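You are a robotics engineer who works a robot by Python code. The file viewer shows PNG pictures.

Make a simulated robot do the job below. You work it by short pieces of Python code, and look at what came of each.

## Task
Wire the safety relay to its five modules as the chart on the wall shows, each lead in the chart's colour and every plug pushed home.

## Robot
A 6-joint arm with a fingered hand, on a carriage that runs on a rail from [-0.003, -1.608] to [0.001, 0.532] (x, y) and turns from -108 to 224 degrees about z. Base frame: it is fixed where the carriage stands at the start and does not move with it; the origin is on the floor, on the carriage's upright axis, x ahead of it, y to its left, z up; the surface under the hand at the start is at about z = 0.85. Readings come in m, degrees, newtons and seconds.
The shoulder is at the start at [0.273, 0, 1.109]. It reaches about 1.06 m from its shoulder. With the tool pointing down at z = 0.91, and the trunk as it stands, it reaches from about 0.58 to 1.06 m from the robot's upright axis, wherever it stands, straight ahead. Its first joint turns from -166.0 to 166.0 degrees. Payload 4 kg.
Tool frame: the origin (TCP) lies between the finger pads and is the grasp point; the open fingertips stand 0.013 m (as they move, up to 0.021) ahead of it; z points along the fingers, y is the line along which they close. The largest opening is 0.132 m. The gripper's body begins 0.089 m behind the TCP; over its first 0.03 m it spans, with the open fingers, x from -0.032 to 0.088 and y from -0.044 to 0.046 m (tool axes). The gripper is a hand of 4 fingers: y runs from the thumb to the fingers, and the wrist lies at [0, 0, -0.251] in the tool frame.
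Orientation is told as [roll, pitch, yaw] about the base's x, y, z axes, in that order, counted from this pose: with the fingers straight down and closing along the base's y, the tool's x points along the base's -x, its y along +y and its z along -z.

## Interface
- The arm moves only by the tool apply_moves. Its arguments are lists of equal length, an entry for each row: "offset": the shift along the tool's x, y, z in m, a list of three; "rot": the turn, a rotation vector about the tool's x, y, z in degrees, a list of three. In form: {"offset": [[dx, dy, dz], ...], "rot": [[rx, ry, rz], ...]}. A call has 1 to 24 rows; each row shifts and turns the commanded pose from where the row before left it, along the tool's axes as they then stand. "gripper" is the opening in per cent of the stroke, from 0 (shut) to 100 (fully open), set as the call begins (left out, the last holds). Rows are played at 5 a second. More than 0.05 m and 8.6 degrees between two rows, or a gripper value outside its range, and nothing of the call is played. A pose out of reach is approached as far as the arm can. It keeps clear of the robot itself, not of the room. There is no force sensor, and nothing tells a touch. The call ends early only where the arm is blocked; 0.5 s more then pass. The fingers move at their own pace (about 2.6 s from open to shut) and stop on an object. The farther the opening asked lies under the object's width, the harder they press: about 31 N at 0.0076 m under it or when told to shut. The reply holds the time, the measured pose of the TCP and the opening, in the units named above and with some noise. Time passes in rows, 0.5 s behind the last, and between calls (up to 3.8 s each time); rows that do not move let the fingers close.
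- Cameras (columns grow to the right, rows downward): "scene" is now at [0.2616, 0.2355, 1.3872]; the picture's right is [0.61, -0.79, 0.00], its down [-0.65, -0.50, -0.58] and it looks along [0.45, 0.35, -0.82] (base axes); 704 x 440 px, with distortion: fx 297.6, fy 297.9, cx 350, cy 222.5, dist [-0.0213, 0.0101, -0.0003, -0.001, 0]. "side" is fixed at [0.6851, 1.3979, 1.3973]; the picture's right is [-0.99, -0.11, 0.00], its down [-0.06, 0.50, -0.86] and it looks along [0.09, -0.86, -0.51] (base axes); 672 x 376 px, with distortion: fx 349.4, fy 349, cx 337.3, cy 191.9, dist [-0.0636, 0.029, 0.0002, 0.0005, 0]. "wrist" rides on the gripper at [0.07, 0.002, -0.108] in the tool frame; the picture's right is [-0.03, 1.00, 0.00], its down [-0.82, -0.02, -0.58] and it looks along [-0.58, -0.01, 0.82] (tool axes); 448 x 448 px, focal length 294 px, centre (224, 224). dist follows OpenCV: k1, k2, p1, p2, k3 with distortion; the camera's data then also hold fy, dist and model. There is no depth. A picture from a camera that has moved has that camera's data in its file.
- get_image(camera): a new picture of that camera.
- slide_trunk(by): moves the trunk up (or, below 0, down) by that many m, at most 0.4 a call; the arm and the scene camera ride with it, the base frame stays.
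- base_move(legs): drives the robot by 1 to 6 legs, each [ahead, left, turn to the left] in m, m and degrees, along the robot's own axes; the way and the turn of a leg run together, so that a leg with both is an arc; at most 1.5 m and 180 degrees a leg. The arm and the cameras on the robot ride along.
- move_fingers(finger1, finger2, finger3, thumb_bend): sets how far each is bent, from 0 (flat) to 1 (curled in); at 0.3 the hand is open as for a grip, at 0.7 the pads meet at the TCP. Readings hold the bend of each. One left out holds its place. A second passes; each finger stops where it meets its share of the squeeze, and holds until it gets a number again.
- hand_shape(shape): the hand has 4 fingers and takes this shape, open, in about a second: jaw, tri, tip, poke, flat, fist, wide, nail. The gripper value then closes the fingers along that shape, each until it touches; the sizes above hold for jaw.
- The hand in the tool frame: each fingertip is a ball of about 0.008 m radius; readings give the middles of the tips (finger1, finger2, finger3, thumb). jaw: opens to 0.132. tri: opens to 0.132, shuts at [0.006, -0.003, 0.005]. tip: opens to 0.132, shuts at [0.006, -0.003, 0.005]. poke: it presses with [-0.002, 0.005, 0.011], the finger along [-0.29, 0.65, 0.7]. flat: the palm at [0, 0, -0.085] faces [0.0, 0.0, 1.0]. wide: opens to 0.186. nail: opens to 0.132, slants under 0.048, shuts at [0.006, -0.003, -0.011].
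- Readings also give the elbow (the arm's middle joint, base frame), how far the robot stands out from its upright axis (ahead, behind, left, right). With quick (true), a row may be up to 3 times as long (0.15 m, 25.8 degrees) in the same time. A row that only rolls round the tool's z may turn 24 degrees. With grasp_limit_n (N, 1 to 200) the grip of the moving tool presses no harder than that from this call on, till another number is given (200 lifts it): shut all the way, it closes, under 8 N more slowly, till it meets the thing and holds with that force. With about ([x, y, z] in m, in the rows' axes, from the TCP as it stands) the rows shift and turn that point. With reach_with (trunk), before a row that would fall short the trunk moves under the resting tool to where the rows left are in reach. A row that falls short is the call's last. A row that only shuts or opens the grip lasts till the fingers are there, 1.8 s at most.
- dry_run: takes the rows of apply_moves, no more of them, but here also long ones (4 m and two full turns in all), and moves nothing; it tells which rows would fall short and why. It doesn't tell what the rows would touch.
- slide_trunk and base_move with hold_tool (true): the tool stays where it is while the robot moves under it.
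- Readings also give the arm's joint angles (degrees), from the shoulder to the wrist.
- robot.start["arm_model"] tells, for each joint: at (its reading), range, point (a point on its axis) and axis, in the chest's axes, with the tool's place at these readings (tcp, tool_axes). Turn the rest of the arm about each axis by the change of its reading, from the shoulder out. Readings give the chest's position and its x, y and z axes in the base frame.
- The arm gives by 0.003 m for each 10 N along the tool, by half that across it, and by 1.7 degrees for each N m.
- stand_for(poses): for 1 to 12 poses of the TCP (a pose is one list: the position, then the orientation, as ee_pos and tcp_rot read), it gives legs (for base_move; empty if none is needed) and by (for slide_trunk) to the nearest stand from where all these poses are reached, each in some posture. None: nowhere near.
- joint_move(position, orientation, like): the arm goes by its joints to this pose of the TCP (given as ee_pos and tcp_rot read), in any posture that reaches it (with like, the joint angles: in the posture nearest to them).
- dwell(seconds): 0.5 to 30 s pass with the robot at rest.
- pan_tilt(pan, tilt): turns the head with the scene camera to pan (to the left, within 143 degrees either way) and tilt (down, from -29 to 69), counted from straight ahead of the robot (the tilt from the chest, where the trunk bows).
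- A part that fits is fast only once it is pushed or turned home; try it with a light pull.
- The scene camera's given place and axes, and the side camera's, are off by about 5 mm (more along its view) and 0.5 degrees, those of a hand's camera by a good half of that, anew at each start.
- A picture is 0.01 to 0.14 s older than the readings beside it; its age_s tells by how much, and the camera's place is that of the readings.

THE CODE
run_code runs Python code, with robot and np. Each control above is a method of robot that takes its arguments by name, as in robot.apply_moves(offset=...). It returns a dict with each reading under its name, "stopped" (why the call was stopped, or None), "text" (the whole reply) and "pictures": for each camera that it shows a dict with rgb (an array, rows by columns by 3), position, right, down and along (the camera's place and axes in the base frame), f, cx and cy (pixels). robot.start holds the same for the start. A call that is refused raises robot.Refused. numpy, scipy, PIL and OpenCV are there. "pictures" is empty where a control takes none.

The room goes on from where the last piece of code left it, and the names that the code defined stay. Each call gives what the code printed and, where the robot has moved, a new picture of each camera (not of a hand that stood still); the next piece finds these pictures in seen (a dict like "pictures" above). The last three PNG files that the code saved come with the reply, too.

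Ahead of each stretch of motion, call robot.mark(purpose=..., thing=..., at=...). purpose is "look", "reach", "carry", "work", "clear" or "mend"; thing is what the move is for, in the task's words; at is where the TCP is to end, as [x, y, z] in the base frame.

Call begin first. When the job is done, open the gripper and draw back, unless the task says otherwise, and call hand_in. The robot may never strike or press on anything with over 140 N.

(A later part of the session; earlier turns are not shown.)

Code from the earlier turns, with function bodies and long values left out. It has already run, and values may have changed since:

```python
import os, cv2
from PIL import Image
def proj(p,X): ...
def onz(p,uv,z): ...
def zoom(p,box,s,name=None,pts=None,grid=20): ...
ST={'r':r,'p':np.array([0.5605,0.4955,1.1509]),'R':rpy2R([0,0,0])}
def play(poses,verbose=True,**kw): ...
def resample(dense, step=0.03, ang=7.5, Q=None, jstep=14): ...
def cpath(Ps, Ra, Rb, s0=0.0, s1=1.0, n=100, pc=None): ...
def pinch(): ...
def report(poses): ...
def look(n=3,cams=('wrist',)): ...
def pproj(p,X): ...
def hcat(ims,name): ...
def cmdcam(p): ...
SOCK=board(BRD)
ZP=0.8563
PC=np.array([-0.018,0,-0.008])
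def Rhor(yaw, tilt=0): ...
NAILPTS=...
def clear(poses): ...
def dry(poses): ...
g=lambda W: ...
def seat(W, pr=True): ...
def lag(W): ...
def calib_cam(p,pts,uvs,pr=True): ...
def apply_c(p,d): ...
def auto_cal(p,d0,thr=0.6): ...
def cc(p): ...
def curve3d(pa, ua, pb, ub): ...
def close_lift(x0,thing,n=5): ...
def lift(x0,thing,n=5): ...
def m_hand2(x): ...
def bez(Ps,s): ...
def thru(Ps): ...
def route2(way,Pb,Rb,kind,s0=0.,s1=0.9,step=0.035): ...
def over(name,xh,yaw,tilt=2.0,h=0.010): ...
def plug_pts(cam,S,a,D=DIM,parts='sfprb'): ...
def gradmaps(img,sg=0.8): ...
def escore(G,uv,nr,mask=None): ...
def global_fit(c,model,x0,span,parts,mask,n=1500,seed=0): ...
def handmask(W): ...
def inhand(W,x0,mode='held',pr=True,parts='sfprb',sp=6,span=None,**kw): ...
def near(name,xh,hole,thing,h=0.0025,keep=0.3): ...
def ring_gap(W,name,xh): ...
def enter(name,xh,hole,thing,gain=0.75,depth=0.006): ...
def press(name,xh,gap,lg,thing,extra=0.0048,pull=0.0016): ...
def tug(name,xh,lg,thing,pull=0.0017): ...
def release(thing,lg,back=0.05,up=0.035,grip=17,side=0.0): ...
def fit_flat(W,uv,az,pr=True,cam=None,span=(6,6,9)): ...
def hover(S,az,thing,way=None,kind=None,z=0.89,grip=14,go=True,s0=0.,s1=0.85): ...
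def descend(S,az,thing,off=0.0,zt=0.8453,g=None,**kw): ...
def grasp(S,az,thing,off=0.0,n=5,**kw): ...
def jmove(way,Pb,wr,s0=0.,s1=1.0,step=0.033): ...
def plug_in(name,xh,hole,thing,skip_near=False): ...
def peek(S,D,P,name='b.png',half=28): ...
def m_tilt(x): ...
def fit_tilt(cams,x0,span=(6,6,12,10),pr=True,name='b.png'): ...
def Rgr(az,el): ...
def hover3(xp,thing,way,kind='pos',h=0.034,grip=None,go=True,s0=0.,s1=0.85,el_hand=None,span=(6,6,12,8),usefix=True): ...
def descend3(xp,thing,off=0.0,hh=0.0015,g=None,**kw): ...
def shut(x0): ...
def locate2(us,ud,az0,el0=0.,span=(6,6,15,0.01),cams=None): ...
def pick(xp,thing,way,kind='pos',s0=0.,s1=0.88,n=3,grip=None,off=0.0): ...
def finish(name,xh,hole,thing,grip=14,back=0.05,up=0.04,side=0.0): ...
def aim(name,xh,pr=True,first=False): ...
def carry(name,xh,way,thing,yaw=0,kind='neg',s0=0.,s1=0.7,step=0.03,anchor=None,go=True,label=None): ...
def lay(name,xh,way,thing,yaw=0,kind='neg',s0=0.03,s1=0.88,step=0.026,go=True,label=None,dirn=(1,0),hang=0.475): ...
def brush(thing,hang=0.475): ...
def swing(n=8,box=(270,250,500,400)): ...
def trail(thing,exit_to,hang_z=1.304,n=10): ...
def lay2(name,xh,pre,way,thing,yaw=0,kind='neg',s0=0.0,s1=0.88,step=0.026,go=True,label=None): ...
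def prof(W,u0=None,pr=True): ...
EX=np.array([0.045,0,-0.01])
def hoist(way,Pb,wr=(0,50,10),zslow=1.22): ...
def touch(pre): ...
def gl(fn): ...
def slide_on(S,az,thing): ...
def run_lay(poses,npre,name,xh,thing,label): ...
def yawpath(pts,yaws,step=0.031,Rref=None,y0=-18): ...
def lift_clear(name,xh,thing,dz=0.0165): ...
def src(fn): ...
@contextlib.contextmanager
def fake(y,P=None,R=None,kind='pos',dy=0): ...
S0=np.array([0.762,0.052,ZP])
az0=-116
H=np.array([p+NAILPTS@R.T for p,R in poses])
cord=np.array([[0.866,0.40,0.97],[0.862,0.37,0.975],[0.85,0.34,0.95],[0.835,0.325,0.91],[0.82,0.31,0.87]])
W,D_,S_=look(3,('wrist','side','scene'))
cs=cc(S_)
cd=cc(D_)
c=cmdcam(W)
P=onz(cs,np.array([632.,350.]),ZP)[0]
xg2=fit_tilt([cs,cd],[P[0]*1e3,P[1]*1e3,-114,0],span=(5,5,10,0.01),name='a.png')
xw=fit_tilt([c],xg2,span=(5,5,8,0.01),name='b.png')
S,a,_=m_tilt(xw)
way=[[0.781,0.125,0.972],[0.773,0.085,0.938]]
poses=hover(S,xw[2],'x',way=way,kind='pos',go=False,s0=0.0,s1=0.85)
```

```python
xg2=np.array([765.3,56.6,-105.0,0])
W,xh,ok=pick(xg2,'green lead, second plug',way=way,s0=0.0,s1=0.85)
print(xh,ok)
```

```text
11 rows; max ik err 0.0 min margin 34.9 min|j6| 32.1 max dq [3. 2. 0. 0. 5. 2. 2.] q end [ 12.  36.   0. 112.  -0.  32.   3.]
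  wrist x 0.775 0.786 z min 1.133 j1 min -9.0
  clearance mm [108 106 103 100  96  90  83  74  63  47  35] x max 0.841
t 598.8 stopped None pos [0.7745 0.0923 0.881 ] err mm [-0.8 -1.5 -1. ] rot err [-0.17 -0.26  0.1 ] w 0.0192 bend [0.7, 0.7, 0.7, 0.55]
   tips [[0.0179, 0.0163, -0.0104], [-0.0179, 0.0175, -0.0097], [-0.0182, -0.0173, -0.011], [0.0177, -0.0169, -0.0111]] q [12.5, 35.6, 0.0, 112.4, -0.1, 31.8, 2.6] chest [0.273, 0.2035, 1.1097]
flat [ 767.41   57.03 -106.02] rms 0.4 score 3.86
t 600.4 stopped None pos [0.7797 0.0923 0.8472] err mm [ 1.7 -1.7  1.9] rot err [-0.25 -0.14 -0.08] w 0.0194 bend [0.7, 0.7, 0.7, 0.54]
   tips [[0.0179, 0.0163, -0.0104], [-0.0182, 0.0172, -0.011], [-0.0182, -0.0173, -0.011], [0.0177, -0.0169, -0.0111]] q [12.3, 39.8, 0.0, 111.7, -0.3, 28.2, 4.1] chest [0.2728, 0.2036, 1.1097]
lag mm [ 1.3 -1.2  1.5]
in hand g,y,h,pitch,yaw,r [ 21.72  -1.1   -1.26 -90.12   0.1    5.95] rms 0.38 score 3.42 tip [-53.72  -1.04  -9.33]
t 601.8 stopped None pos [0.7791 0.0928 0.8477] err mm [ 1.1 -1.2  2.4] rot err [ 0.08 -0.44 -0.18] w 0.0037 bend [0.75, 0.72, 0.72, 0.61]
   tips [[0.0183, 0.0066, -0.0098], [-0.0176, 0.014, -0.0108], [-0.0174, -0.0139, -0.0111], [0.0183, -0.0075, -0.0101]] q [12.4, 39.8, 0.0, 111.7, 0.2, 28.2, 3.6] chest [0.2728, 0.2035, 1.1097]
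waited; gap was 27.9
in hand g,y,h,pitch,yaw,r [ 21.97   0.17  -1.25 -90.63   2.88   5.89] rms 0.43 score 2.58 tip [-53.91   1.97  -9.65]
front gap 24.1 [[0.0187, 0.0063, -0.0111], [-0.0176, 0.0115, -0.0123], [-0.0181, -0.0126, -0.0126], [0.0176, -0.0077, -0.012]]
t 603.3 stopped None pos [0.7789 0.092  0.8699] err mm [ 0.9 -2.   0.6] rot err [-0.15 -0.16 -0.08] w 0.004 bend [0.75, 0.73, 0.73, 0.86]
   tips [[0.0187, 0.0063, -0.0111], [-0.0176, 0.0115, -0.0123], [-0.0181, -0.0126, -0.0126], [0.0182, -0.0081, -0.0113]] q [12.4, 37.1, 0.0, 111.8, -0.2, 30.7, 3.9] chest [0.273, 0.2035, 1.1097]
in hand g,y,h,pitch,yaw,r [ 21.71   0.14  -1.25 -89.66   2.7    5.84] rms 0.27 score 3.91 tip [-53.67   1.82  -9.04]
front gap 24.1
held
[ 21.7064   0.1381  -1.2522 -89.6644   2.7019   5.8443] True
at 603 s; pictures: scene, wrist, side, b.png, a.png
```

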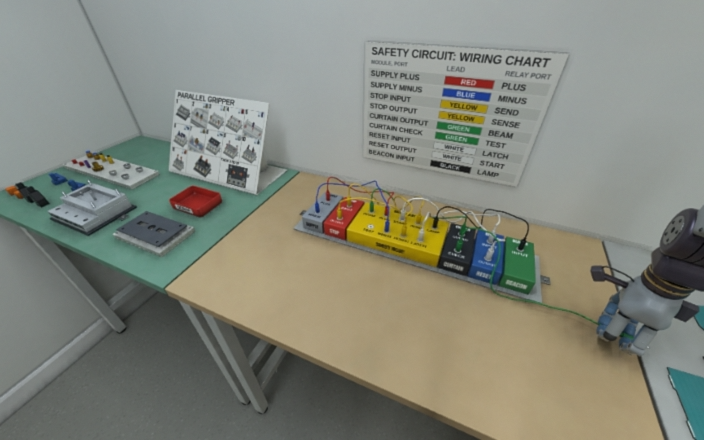

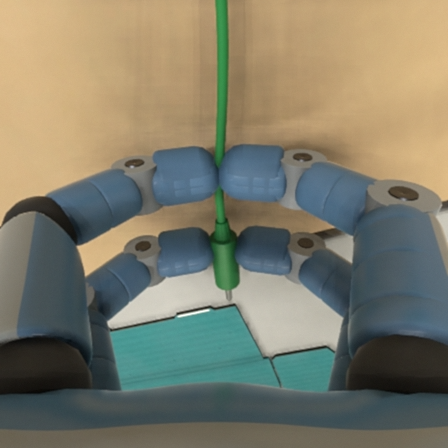

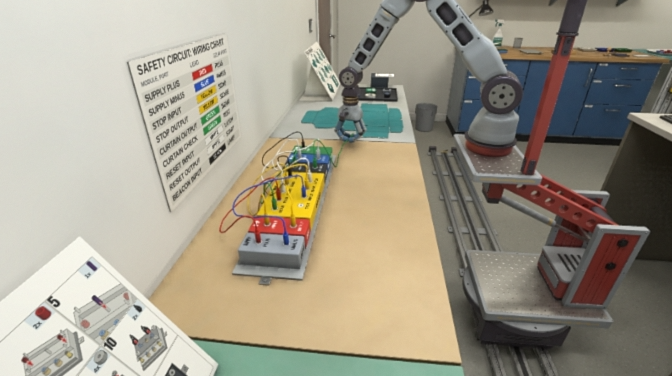

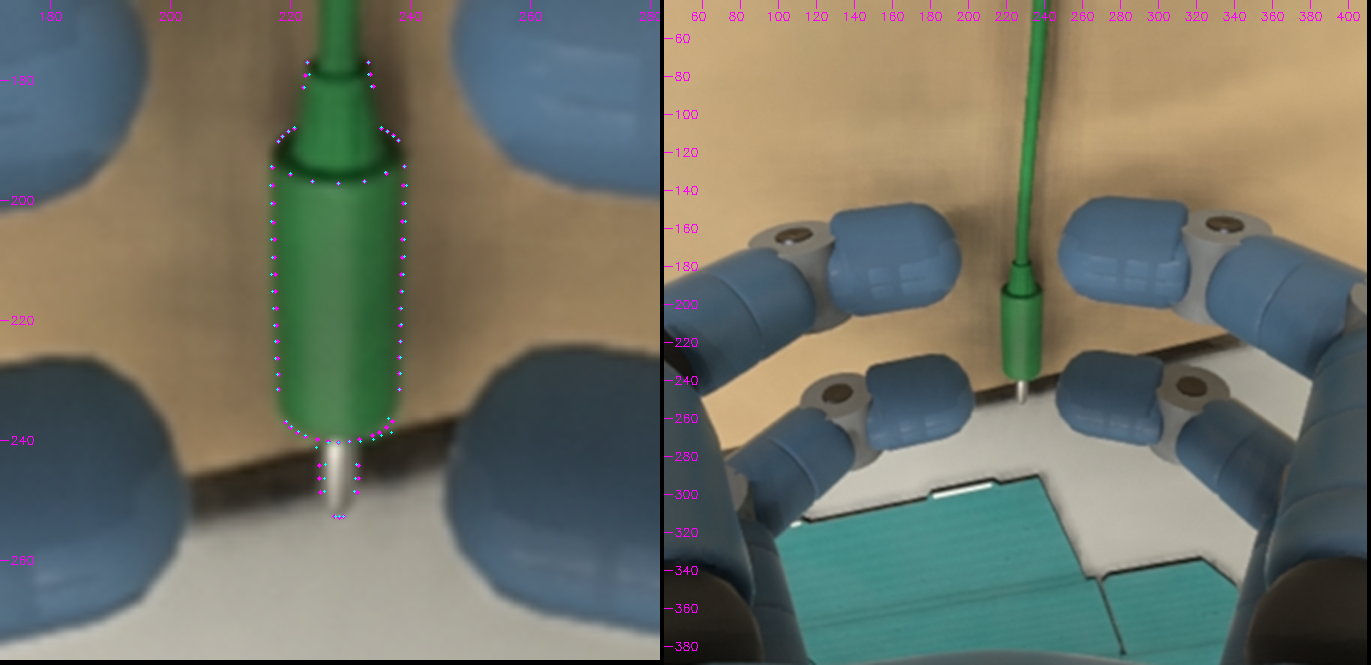

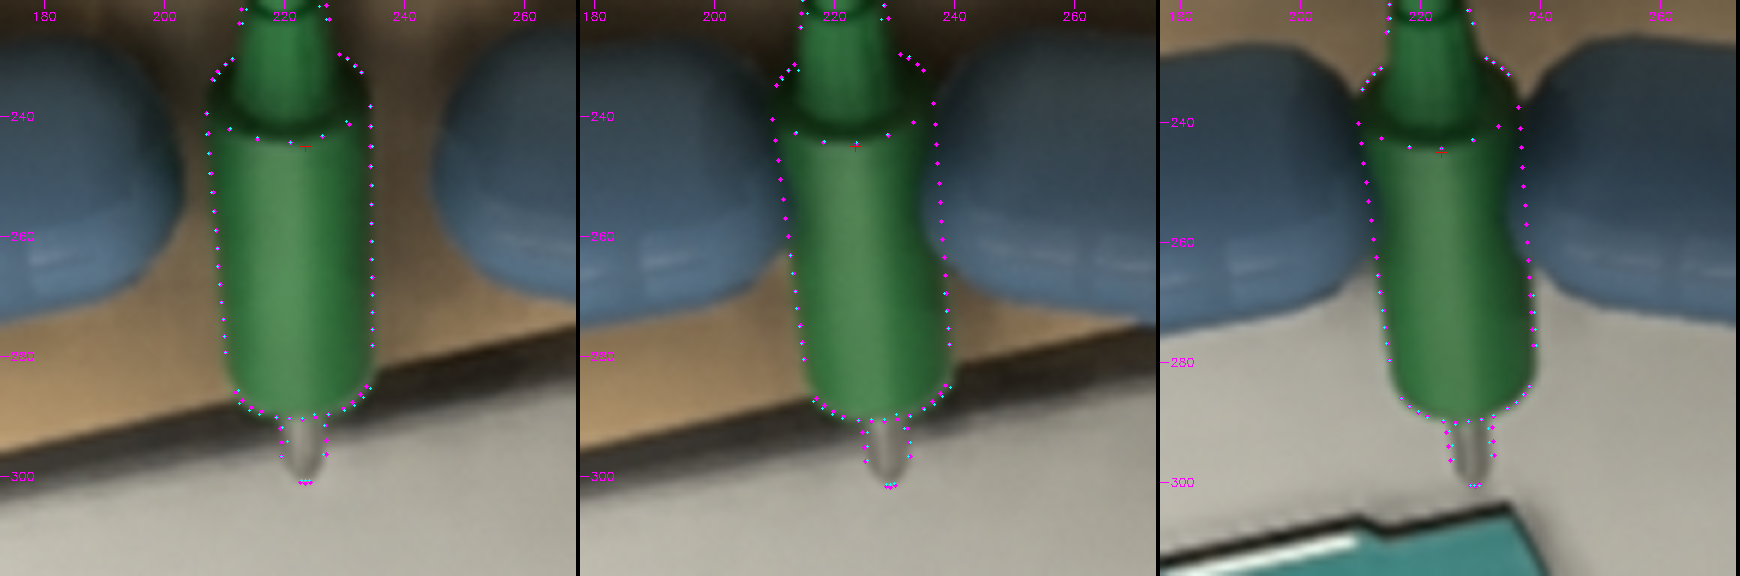

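```python
way=[[0.78,0.115,0.955],[0.80,0.215,1.10],[0.85,0.335,1.225],[0.94,0.46,1.228],[1.025,0.545,1.145],[1.055,0.60,1.078],[1.02,0.629,1.057],[0.96,0.632,1.053],[0.888,0.631,1.02]]
poses=carry('TEST',xh,way,'x',yaw=-18,kind='pos',s0=0.03,s1=0.70,go=False,anchor='cur_check',step=0.029)
print(np.array([np.r_[p+R@PC,R[:,2],R[:,0],np.linalg.norm(p+R@EX-[0.866,0.41,0.937])] for p,R in poses[::2]]).round(2)); dry(poses)
```

```text
47 rows; max ik err 0.0 min margin 29.4 min|j6| 31.0 max dq [2. 4. 0. 6. 4. 2. 5.] q end [ -54.   62.    0.   86. -103.   78. -119.]
  wrist x 0.639 0.827 z min 0.979 j1 min -54.0
  clearance mm [ 34  56  73  88 104 119 134 149 164 178 170 185 222 228 246 240 256 271 284 287 295 299 302 302 301 298 292 286 277 268 257 246 225 202 181 160 141 128 123 117 115 107
  92  69  41  20  10] x max 1.07
span max 0.344
[[  12.   36.    0.  112.   -0.   31.    4.]
 [   7.   28.    0.  115.   -7.   33.   -5.]
 [   1.   22.    0.  117.  -15.   35.  -17.]
 [  -5.   16.    0.  118.  -24.   38.  -28.]
 [ -11.   12.    0.  117.  -33.   40.  -40.]
 [ -17.    8.    0.  116.  -43.   43.  -53.]
 [ -23.    7.    0.  113.  -53.   46.  -66.]
 [ -29.   10.    0.  108.  -63.   49.  -80.]
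 [ -33.   18.    0.  100.  -74.   52.  -94.]
 [ -36.   27.    0.   92.  -84.   55. -108.]
 [ -38.   37.    0.   85.  -95.   58. -122.]
 [ -39.   50.    0.   75. -106.   61. -137.]
 [ -41.   61.    0.   62. -105.   62. -141.]
 [ -47.   58.    0.   73. -104.   69. -135.]
 [ -52.   54.    0.   86. -104.   75. -126.]
 [ -54.   60.    0.   87. -103.   78. -119.]]
[[ 0.77  0.08  0.89  0.02 -0.   -1.    0.27  0.96  0.    0.28]
 [ 0.78  0.1   0.93  0.05 -0.04 -1.    0.07  1.   -0.04  0.26]
 [ 0.78  0.12  0.97  0.08 -0.1  -0.99 -0.2   0.97 -0.11  0.25]
 [ 0.78  0.14  1.    0.12 -0.16 -0.98 -0.46  0.87 -0.2   0.25]
 [ 0.79  0.16  1.03  0.17 -0.21 -0.96 -0.67  0.69 -0.27  0.25]
 [ 0.79  0.19  1.06  0.24 -0.26 -0.94 -0.82  0.46 -0.34  0.25]
 [ 0.8   0.21  1.1   0.32 -0.3  -0.9  -0.91  0.19 -0.38  0.26]
 [ 0.81  0.24  1.13  0.4  -0.33 -0.85 -0.91 -0.09 -0.39  0.27]
 [ 0.82  0.27  1.17  0.49 -0.36 -0.79 -0.85 -0.37 -0.36  0.29]
 [ 0.83  0.3   1.2   0.58 -0.37 -0.73 -0.74 -0.61 -0.28  0.3 ]
 [ 0.85  0.33  1.22  0.66 -0.38 -0.65 -0.59 -0.79 -0.14  0.31]
 [ 0.87  0.37  1.24  0.73 -0.38 -0.57 -0.44 -0.9   0.04  0.32]
 [ 0.9   0.41  1.24  0.79 -0.38 -0.49 -0.28 -0.92  0.26  0.33]
 [ 0.93  0.45  1.23  0.84 -0.38 -0.4  -0.15 -0.86  0.49  0.33]
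 [ 0.96  0.48  1.21  0.88 -0.37 -0.31 -0.06 -0.71  0.7   0.33]
 [ 0.99  0.51  1.19  0.91 -0.36 -0.22  0.01 -0.5   0.86  0.34]
 [ 1.02  0.54  1.15  0.93 -0.33 -0.13  0.05 -0.25  0.97  0.34]
 [ 1.05  0.57  1.11  0.95 -0.31 -0.06  0.04 -0.06  1.    0.34]
 [ 1.05  0.61  1.07  0.95 -0.31 -0.06  0.04 -0.06  1.    0.33]
 [ 1.01  0.63  1.06  0.95 -0.31 -0.06  0.04 -0.06  1.    0.32]
 [ 0.95  0.63  1.05  0.95 -0.31 -0.06  0.04 -0.06  1.    0.29]
 [ 0.9   0.63  1.03  0.95 -0.31 -0.06  0.04 -0.06  1.    0.27]
 [ 0.87  0.63  0.98  0.95 -0.31 -0.06  0.04 -0.06  1.    0.24]
 [ 0.87  0.64  0.95  0.95 -0.31 -0.06  0.04 -0.06  1.    0.24]]
every row is in reach
at 603 s; pictures: scene, wrist, side
```

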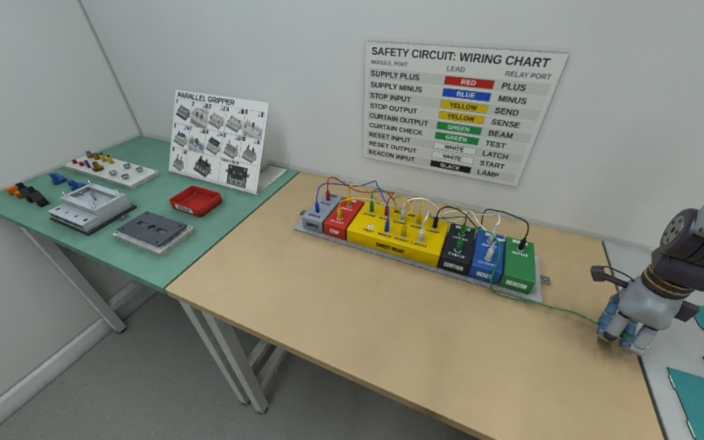

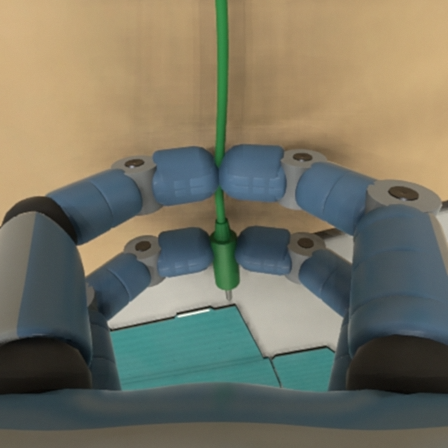

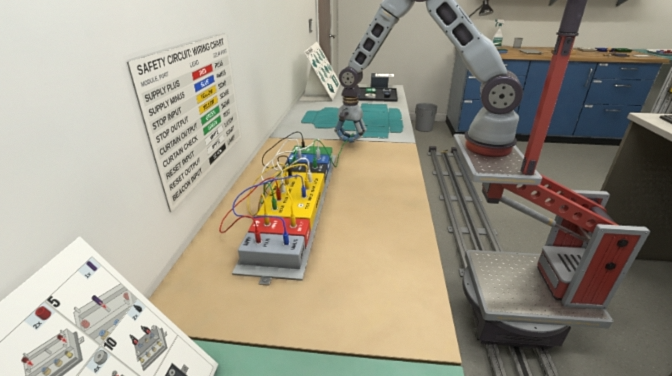

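```python
W,xh,hole=carry('TEST',xh,way,'green lead, second plug',yaw=-18,kind='pos',s0=0.03,s1=0.70,anchor='cur_check',step=0.029,label='relay TEST')
D=look(2,('side',)); hcat([zoom(D,(200,110,400,290),5),zoom(W,(0,60,448,400),2.2,grid=50)],'b.png')
```

```text
47 rows; max ik err 0.0 min margin 29.4 min|j6| 31.0 max dq [2. 4. 0. 6. 4. 2. 5.] q end [ -54.   62.    0.   86. -103.   78. -119.]
  wrist x 0.639 0.827 z min 0.979 j1 min -54.0
  clearance mm [ 34  56  73  88 104 119 134 149 164 178 170 185 222 228 246 240 256 271 284 287 295 299 302 302 301 298 292 286 277 268 257 246 225 202 181 160 141 128 123 117 115 107
  92  69  41  20  10] x max 1.07
span max 0.344
t 613.9 stopped None pos [0.8779 0.6354 0.9633] err mm [ 0.4  2.3 -1. ] rot err [-0.34 -0.12  0.02] w 0.0003 bend [0.77, 0.74, 0.74, 0.86]
   tips [[0.0182, 0.0036, -0.0122], [-0.0178, 0.0112, -0.0123], [-0.0175, -0.0109, -0.0121], [0.0184, -0.0059, -0.0122]] q [-54.2, 61.8, 0.0, 86.2, -103.6, 77.8, -119.1] chest [0.273, 0.2035, 1.1097]
lag mm [ 0.5  1.6 -1. ]
in hand g,y,h,pitch,yaw,r [ 21.15   0.08  -1.25 -85.8    1.93   5.82] rms 0.33 score 3.4 tip [-53.13   1.26  -6.68]
hole [0.8676 0.6361 0.8996] vs board [ 1.5 -1.4 -2.6] ring by size z 0.8999 hole-tip mm [ -0.78  -0.93 -12.04] axis [ 0.015  0.002 -1.   ]
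at 614 s; pictures: scene, wrist, side, a.png, b.png
```

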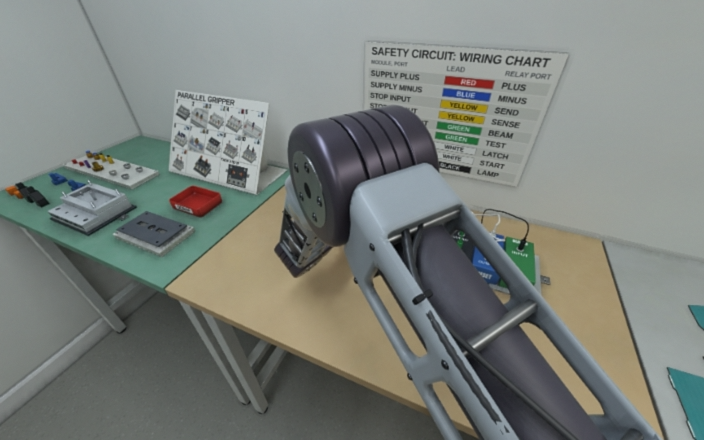

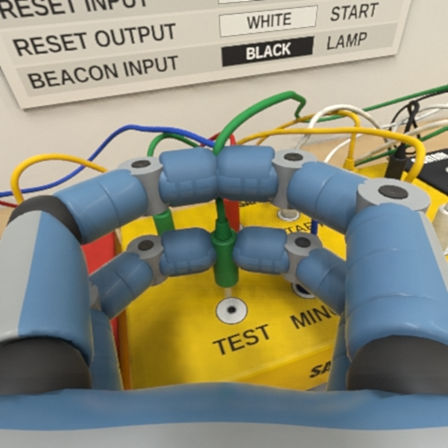

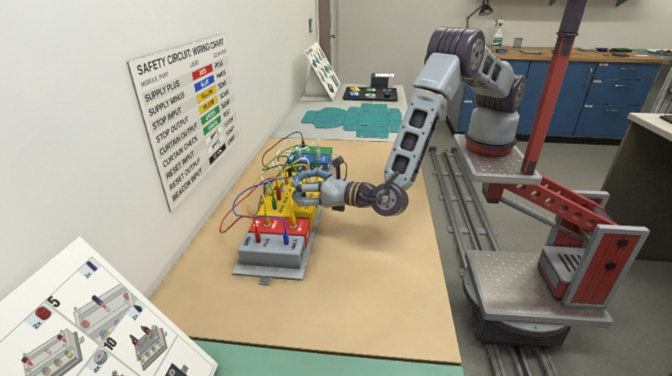

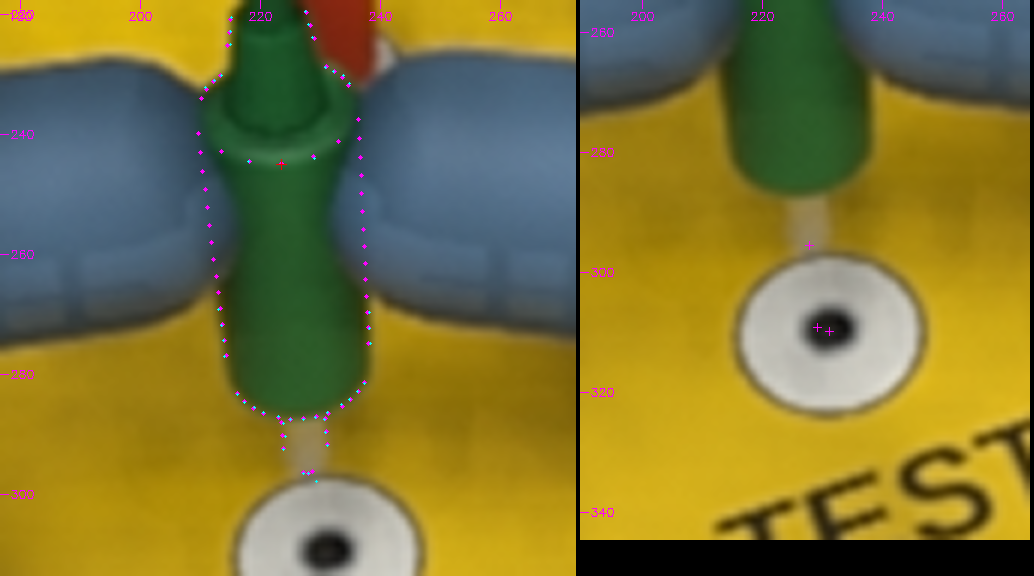

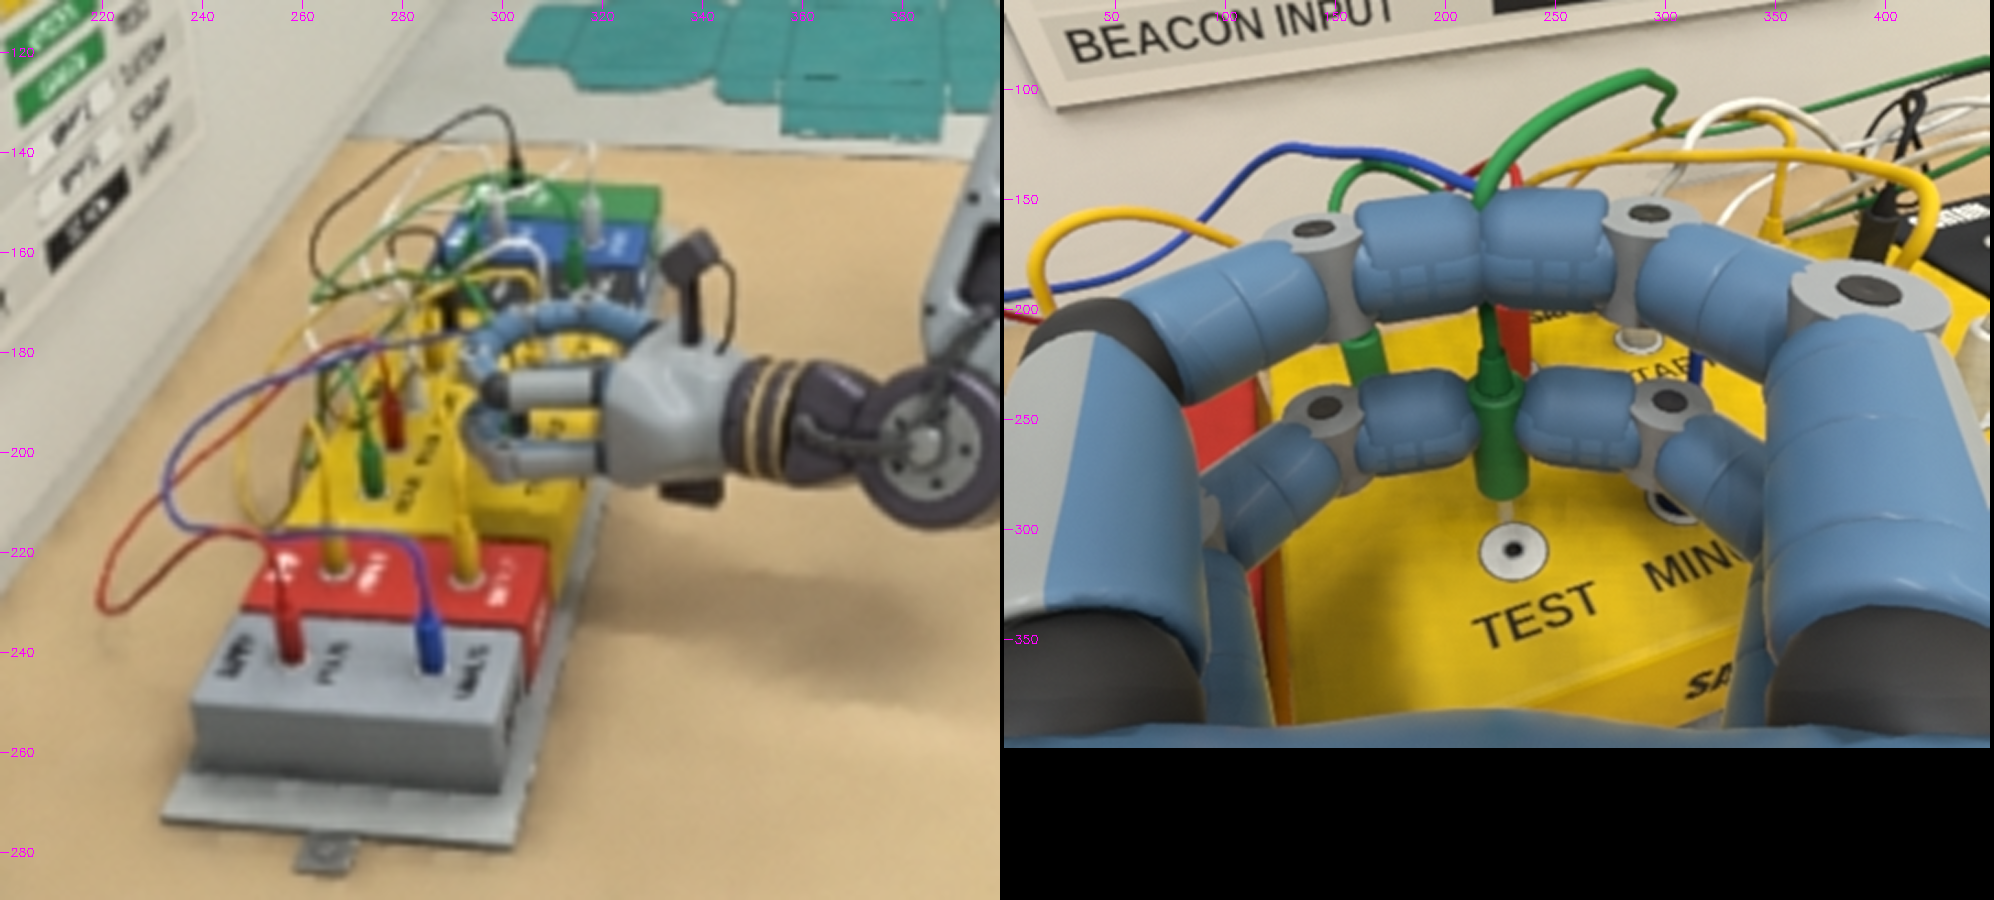

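```python
dlt=np.array([0,0,-0.001]); ST['p']=ST['p']+dlt
W,xh,hole,ims=aim('TEST',xh)
xh,lg,out=finish('TEST',xh,hole,'green lead, second plug',grip=14)
```

```text
lag mm [0.5 1.6 0. ]
in hand g,y,h,pitch,yaw,r [ 21.13   0.07  -1.25 -85.77   1.95   5.82] rms 0.32 score 3.36 tip [-53.11   1.27  -6.66]
hole [0.8669 0.6363 0.8996] vs board [ 0.8 -1.2 -2.6] ring by size z 0.8989 hole-tip mm [ -1.47  -0.73 -11.05] axis [ 0.015  0.001 -1.   ]
t 614.8 stopped None pos [0.8781 0.6318 0.955 ] err mm [ 1.  -0.6  0.5] rot err [ 0.06 -0.24  0.04] w 0.0003 bend [0.77, 0.74, 0.74, 0.86]
   tips [[0.0182, 0.0036, -0.0122], [-0.0178, 0.0112, -0.0123], [-0.0175, -0.0109, -0.0121], [0.0184, -0.0059, -0.0122]] q [-54.0, 61.9, 0.0, 86.5, -103.3, 76.9, -118.6] chest [0.2731, 0.2035, 1.1096]
lag mm [ 1.1 -1.   0.8]
in hand g,y,h,pitch,yaw,r [ 21.1    0.09  -1.25 -85.85   1.86   5.81] rms 0.41 score 2.99 tip [-53.08   1.23  -6.71]
hole [0.8656 0.638  0.8996] vs board [-0.6  0.5 -2.6] ring by size z 0.898 hole-tip mm [-1.34  1.65 -2.54] axis [-0.006  0.004 -1.   ]
t 616.2 stopped None pos [0.8755 0.633  0.9466] err mm [-0.6 -0.6  0.6] rot err [ 0.08 -0.25  0.04] w 0.0003 bend [0.77, 0.74, 0.74, 0.86]
   tips [[0.0182, 0.0036, -0.0122], [-0.0178, 0.0112, -0.0123], [-0.0175, -0.0109, -0.0121], [0.0184, -0.0059, -0.0122]] q [-54.2, 62.9, 0.0, 86.1, -103.2, 77.1, -118.1] chest [0.273, 0.2035, 1.1097]
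lag mm [-0.2 -1.3  0.5]
in hand g,y,h,pitch,yaw,r [ 20.74  -0.03  -1.25 -84.64   1.06   5.86] rms 0.24 score 3.26 tip [-52.7    0.61  -6.  ]
gap shoulder-ring mm 8.2 side 0.0 score 34.0
t 617.6 stopped None pos [0.8763 0.6332 0.9384] err mm [ 0.2 -0.4  5.1] rot err [ 0.04 -0.36  0.14] w 0.0 bend [0.77, 0.74, 0.74, 0.87]
   tips [[0.0182, 0.0036, -0.0122], [-0.0178, 0.0112, -0.0123], [-0.0175, -0.0109, -0.0121], [0.0181, -0.0046, -0.0117]] q [-54.2, 63.9, 0.0, 85.4, -103.4, 77.2, -117.7] chest [0.2728, 0.2034, 1.1097]
lag mm [ 0.4 -0.6  5.3]
in hand g,y,h,pitch,yaw,r [ 21.04   0.08  -1.26 -85.81   1.42   5.87] rms 0.22 score 3.48 tip [-53.03   0.95  -6.69]
gap shoulder-ring mm -0.2 side 0.0 score 32.5
t 618.4 stopped None pos [0.8773 0.6321 0.9386] err mm [ 1.2 -1.5 -1.7] rot err [-0.07 -0.25  0.05] w 0.0 bend [0.77, 0.74, 0.74, 0.87]
   tips [[0.0182, 0.0036, -0.0122], [-0.0181, 0.0101, -0.0124], [-0.0175, -0.0109, -0.0121], [0.0181, -0.0046, -0.0117]] q [-54.2, 63.7, 0.0, 85.6, -103.4, 77.2, -117.8] chest [0.2732, 0.2037, 1.1095]
lag mm [ 1.2 -0.8 -1.1]
in hand g,y,h,pitch,yaw,r [ 21.72   0.04  -1.26 -85.77   1.21   5.85] rms 0.21 score 3.37 tip [-53.71   0.79  -6.62]
gap shoulder-ring mm -0.2 side 0.0 score 31.8
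HOME
in hand g,y,h,pitch,yaw,r [ 21.73   0.03  -1.26 -85.72   1.2    5.86] rms 0.21 score 3.4 tip [-53.72   0.78  -6.59]
gap shoulder-ring mm -0.2 side 0.0 score 31.8
t 620.3 stopped None pos [0.8277 0.6474 0.9788] err mm [-0.8 -1.7 -0.4] rot err [ 0.17 -0.07  0.14] w 0.0192 bend [0.7, 0.7, 0.7, 0.55]
   tips [[0.0185, 0.0171, -0.0107], [-0.0177, 0.0172, -0.0111], [-0.019, -0.0159, -0.0109], [0.0179, -0.0171, -0.0117]] q [-58.7, 58.0, 0.0, 91.0, -99.3, 79.3, -118.6] chest [0.273, 0.2035, 1.1096]
at 620 s; pictures: scene, wrist, side, c.png, a.png
```

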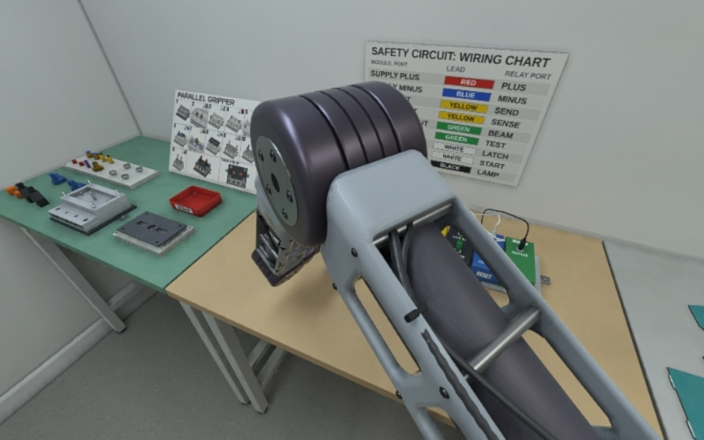

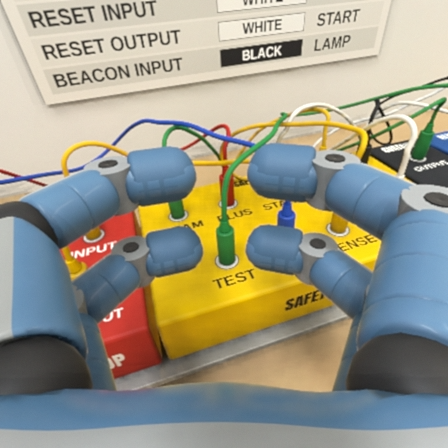

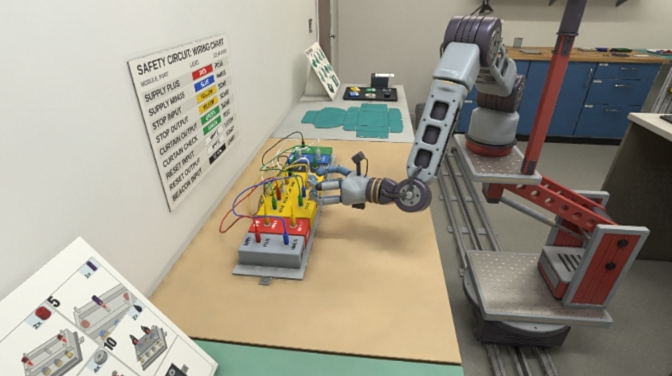

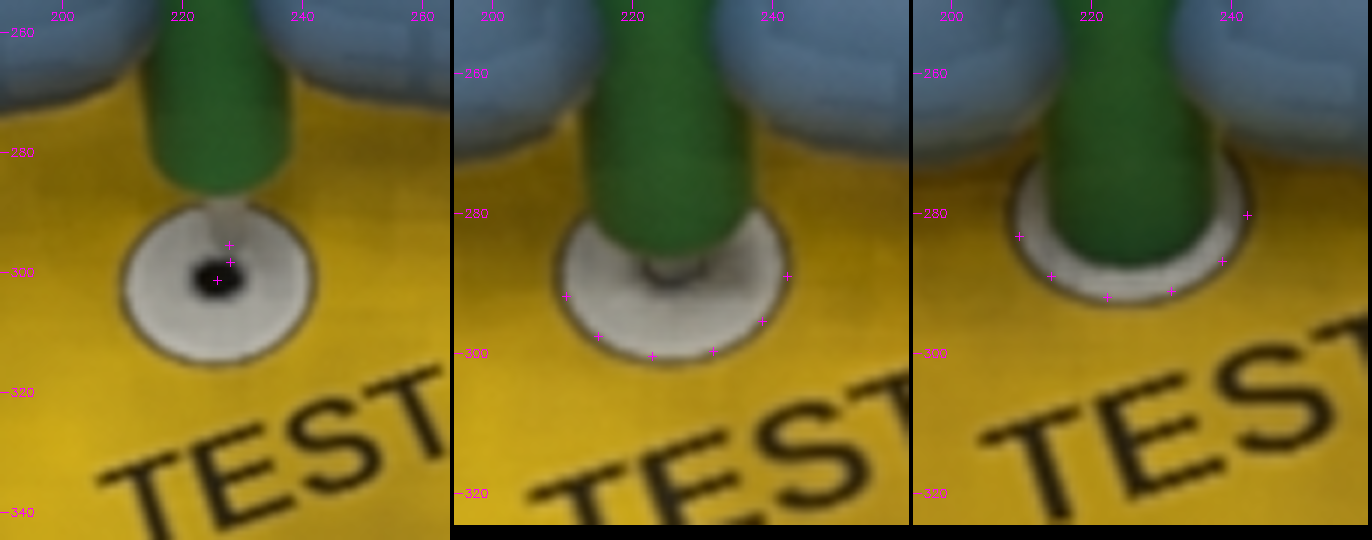

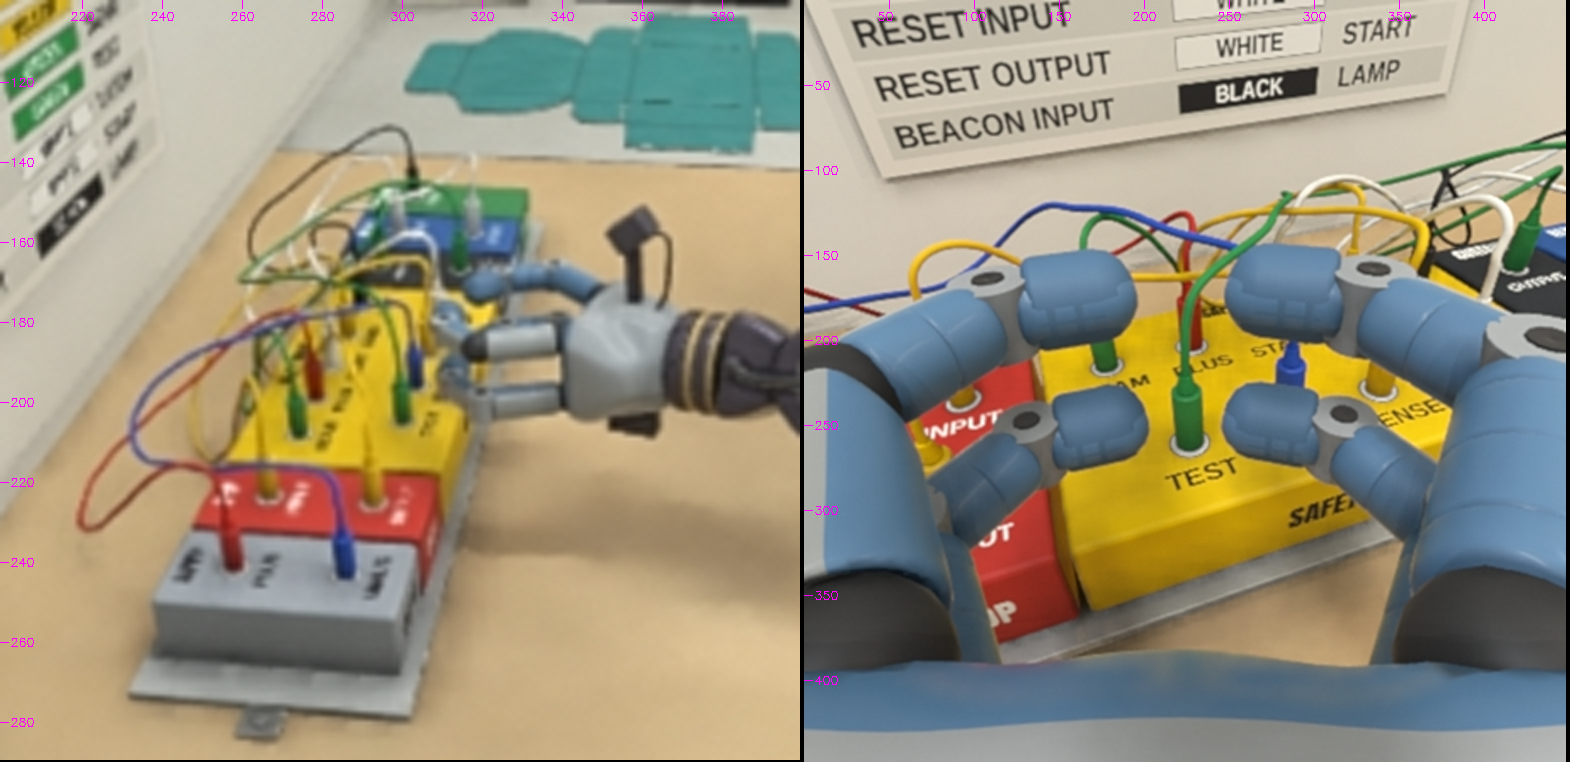

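```python
Rb=Rhor(-6,2); pb=np.array([0.715,0.575,1.06])
dense=cpath([pinch(),pinch()+[-0.05,0.005,0.02],pb+Rb@PC],ST['R'],Rb,0.1,1.0)
poses=resample(dense,step=0.02); report(poses); clear(poses)
robot.mark(purpose='clear', thing='safety relay and leads', at=poses[-1][0].tolist())
play(poses,gripper=100)
```

```text
10 rows; max ik err 0.0 min margin 22.2 min|j6| 79.6 max dq [1. 2. 0. 5. 1. 0. 2.] q end [ -64.   38.    0.  125. -108.   82. -106.]
  wrist x 0.466 0.583 z min 1.002 j1 min -64.0
  clearance mm [ 54  89  98 108 118 127 137 147 154 157] x max 0.826
t 622.7 stopped None pos [0.7151 0.5727 1.0602] err mm [ 0.1 -2.3  0.2] rot err [-0.01  0.    0.  ] w 0.1316 bend [0.3, 0.3, 0.3, 0.3]
   tips [[0.0179, 0.0737, 0.0048], [-0.0173, 0.0745, 0.0053], [-0.0179, -0.0739, 0.0053], [0.0182, -0.0757, 0.0046]] q [-64.2, 38.3, 0.0, 125.2, -108.6, 82.5, -105.7] chest [0.2731, 0.2036, 1.1096]
at 623 s; pictures: scene, wrist, side
```

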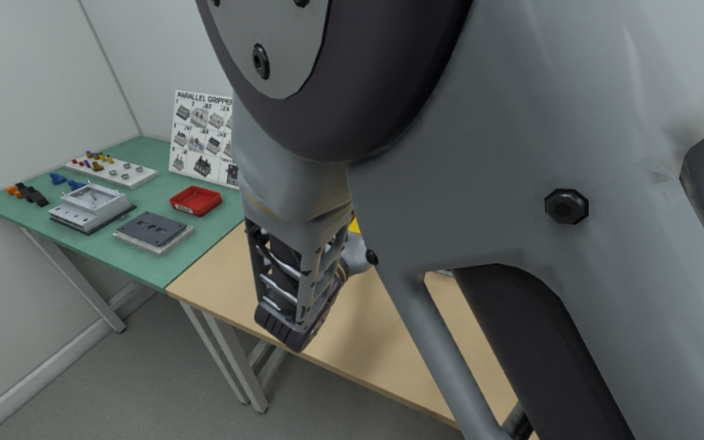

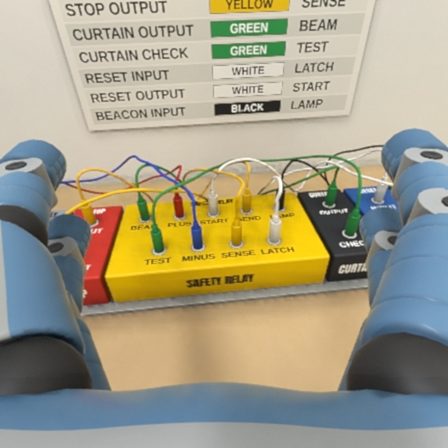

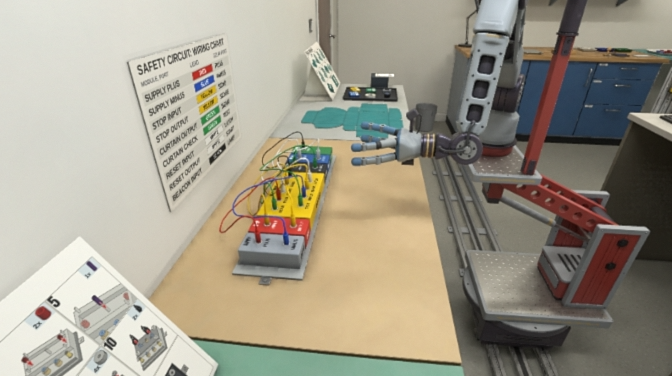

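```python
W,D=look(8,('wrist','side'))
zoom(W,(60,140,400,300),5,'a.png',grid=0)
zoom(D,(210,120,345,270),7,'b.png',grid=0)
c=cmdcam(W); ims=[]
for k in ['TEST','MINUS','SENSE','LATCH','cur_check','BEAM','PLUS','START','SEND','LAMP','cur_out','res_in']:
    u=pproj(c,np.r_[SOCK[k][:2],0.914][None])[0]
    z=zoom(W,(u[0]-14,u[1]-20,u[0]+14,u[1]+20),9,grid=0)[:350,:250].copy(); cv2.putText(z,k,(4,18),0,0.6,(255,0,255),2); ims.append(z)
Image.fromarray(np.vstack([np.hstack(ims[:6]),np.hstack(ims[6:])])).save('c.png')
```

```text
at 623 s; pictures: a.png, b.png, c.png
```

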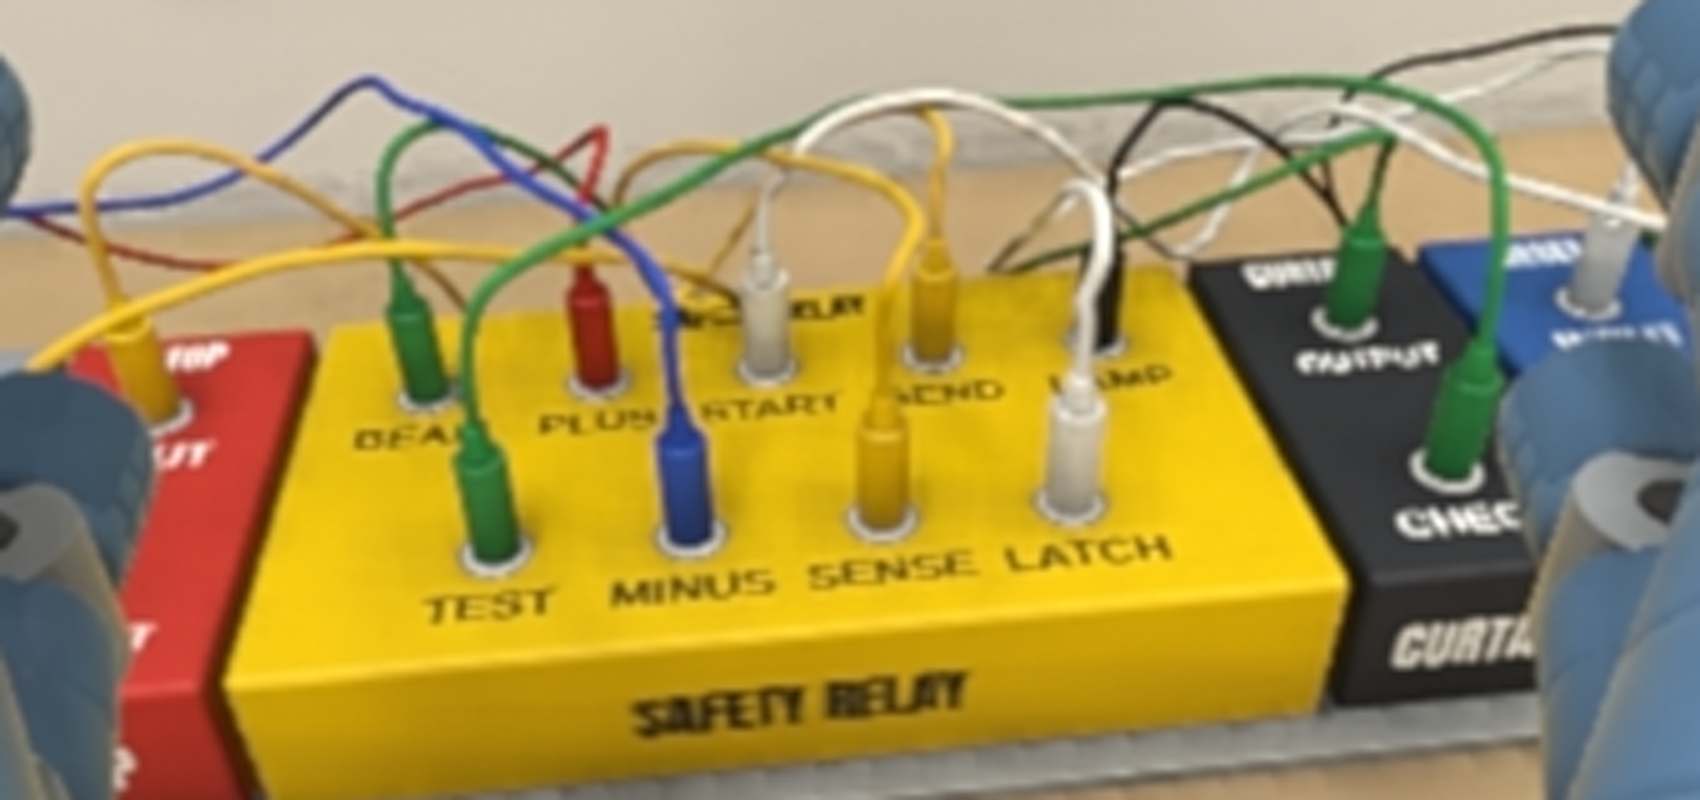

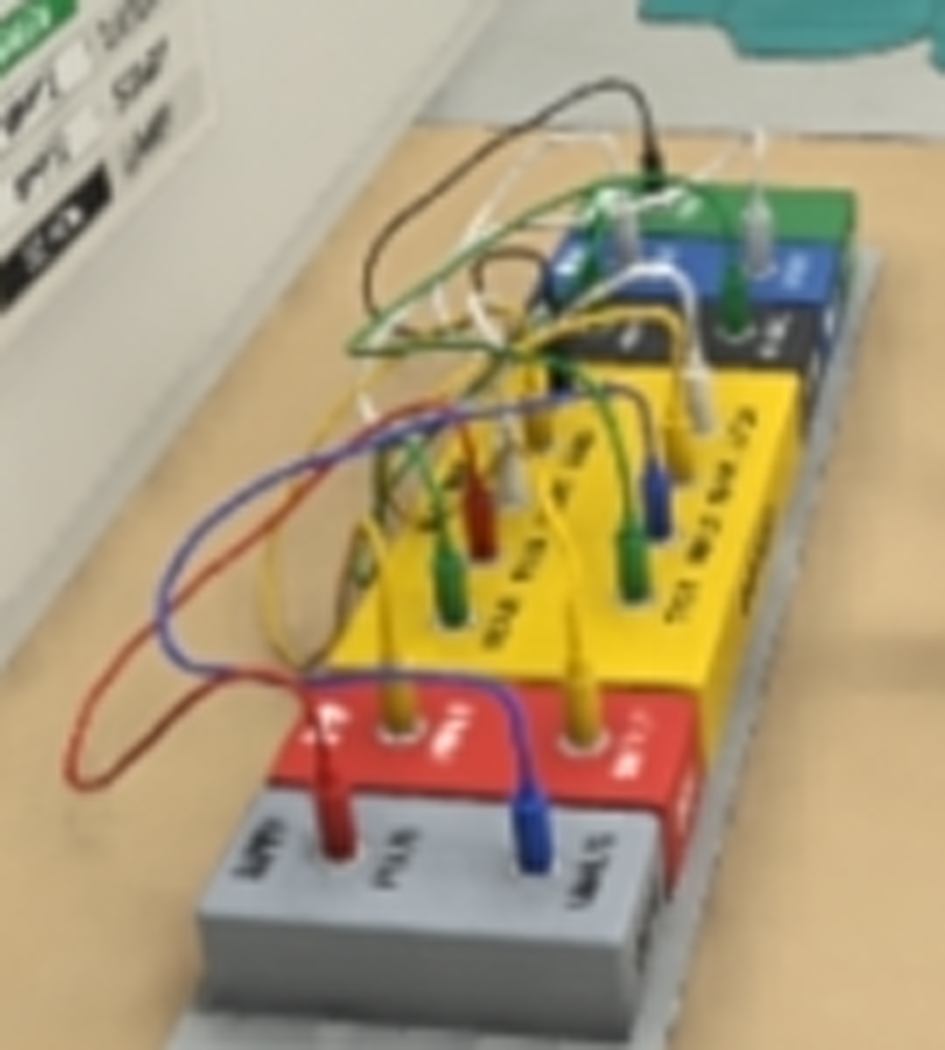

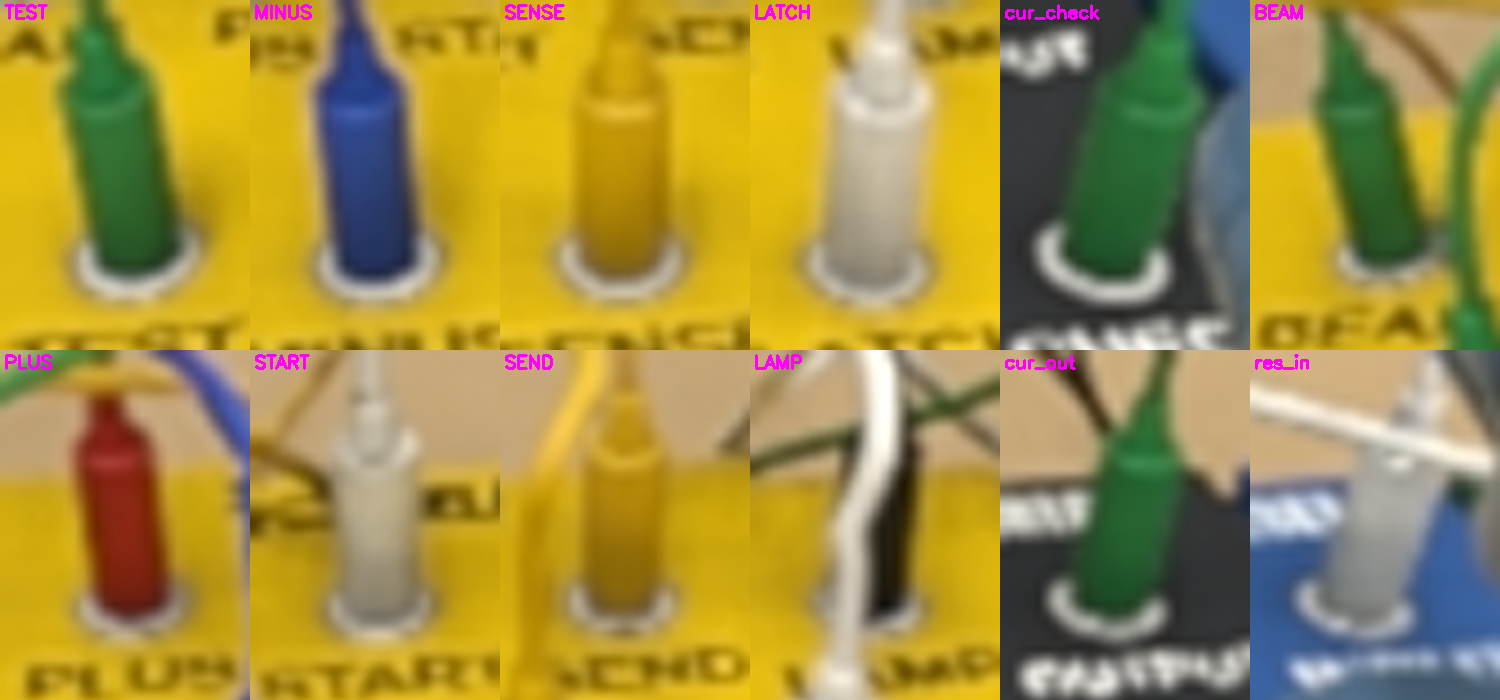

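```python
A=cc(D_); B=cc(D); print(D_['st']['time'],D['st']['time'])
rows=[]
for Pq in (A,B):
    ims=[]
    for k in ['sup_plus','sup_minus','stop_in','stop_out','res_out','bea_in']:
        u=proj(B,np.r_[SOCK[k][:2],0.915][None])[0]
        z=zoom(Pq,(u[0]-9,u[1]-14,u[0]+9,u[1]+14),13,grid=0)[:350,:225].copy(); cv2.putText(z,k,(4,18),0,0.6,(255,0,255),2); ims.append(z)
    rows.append(np.hstack(ims))
Image.fromarray(np.vstack(rows)).save('a.png')
```

```text
596.1 622.7
at 623 s; pictures: a.png
```

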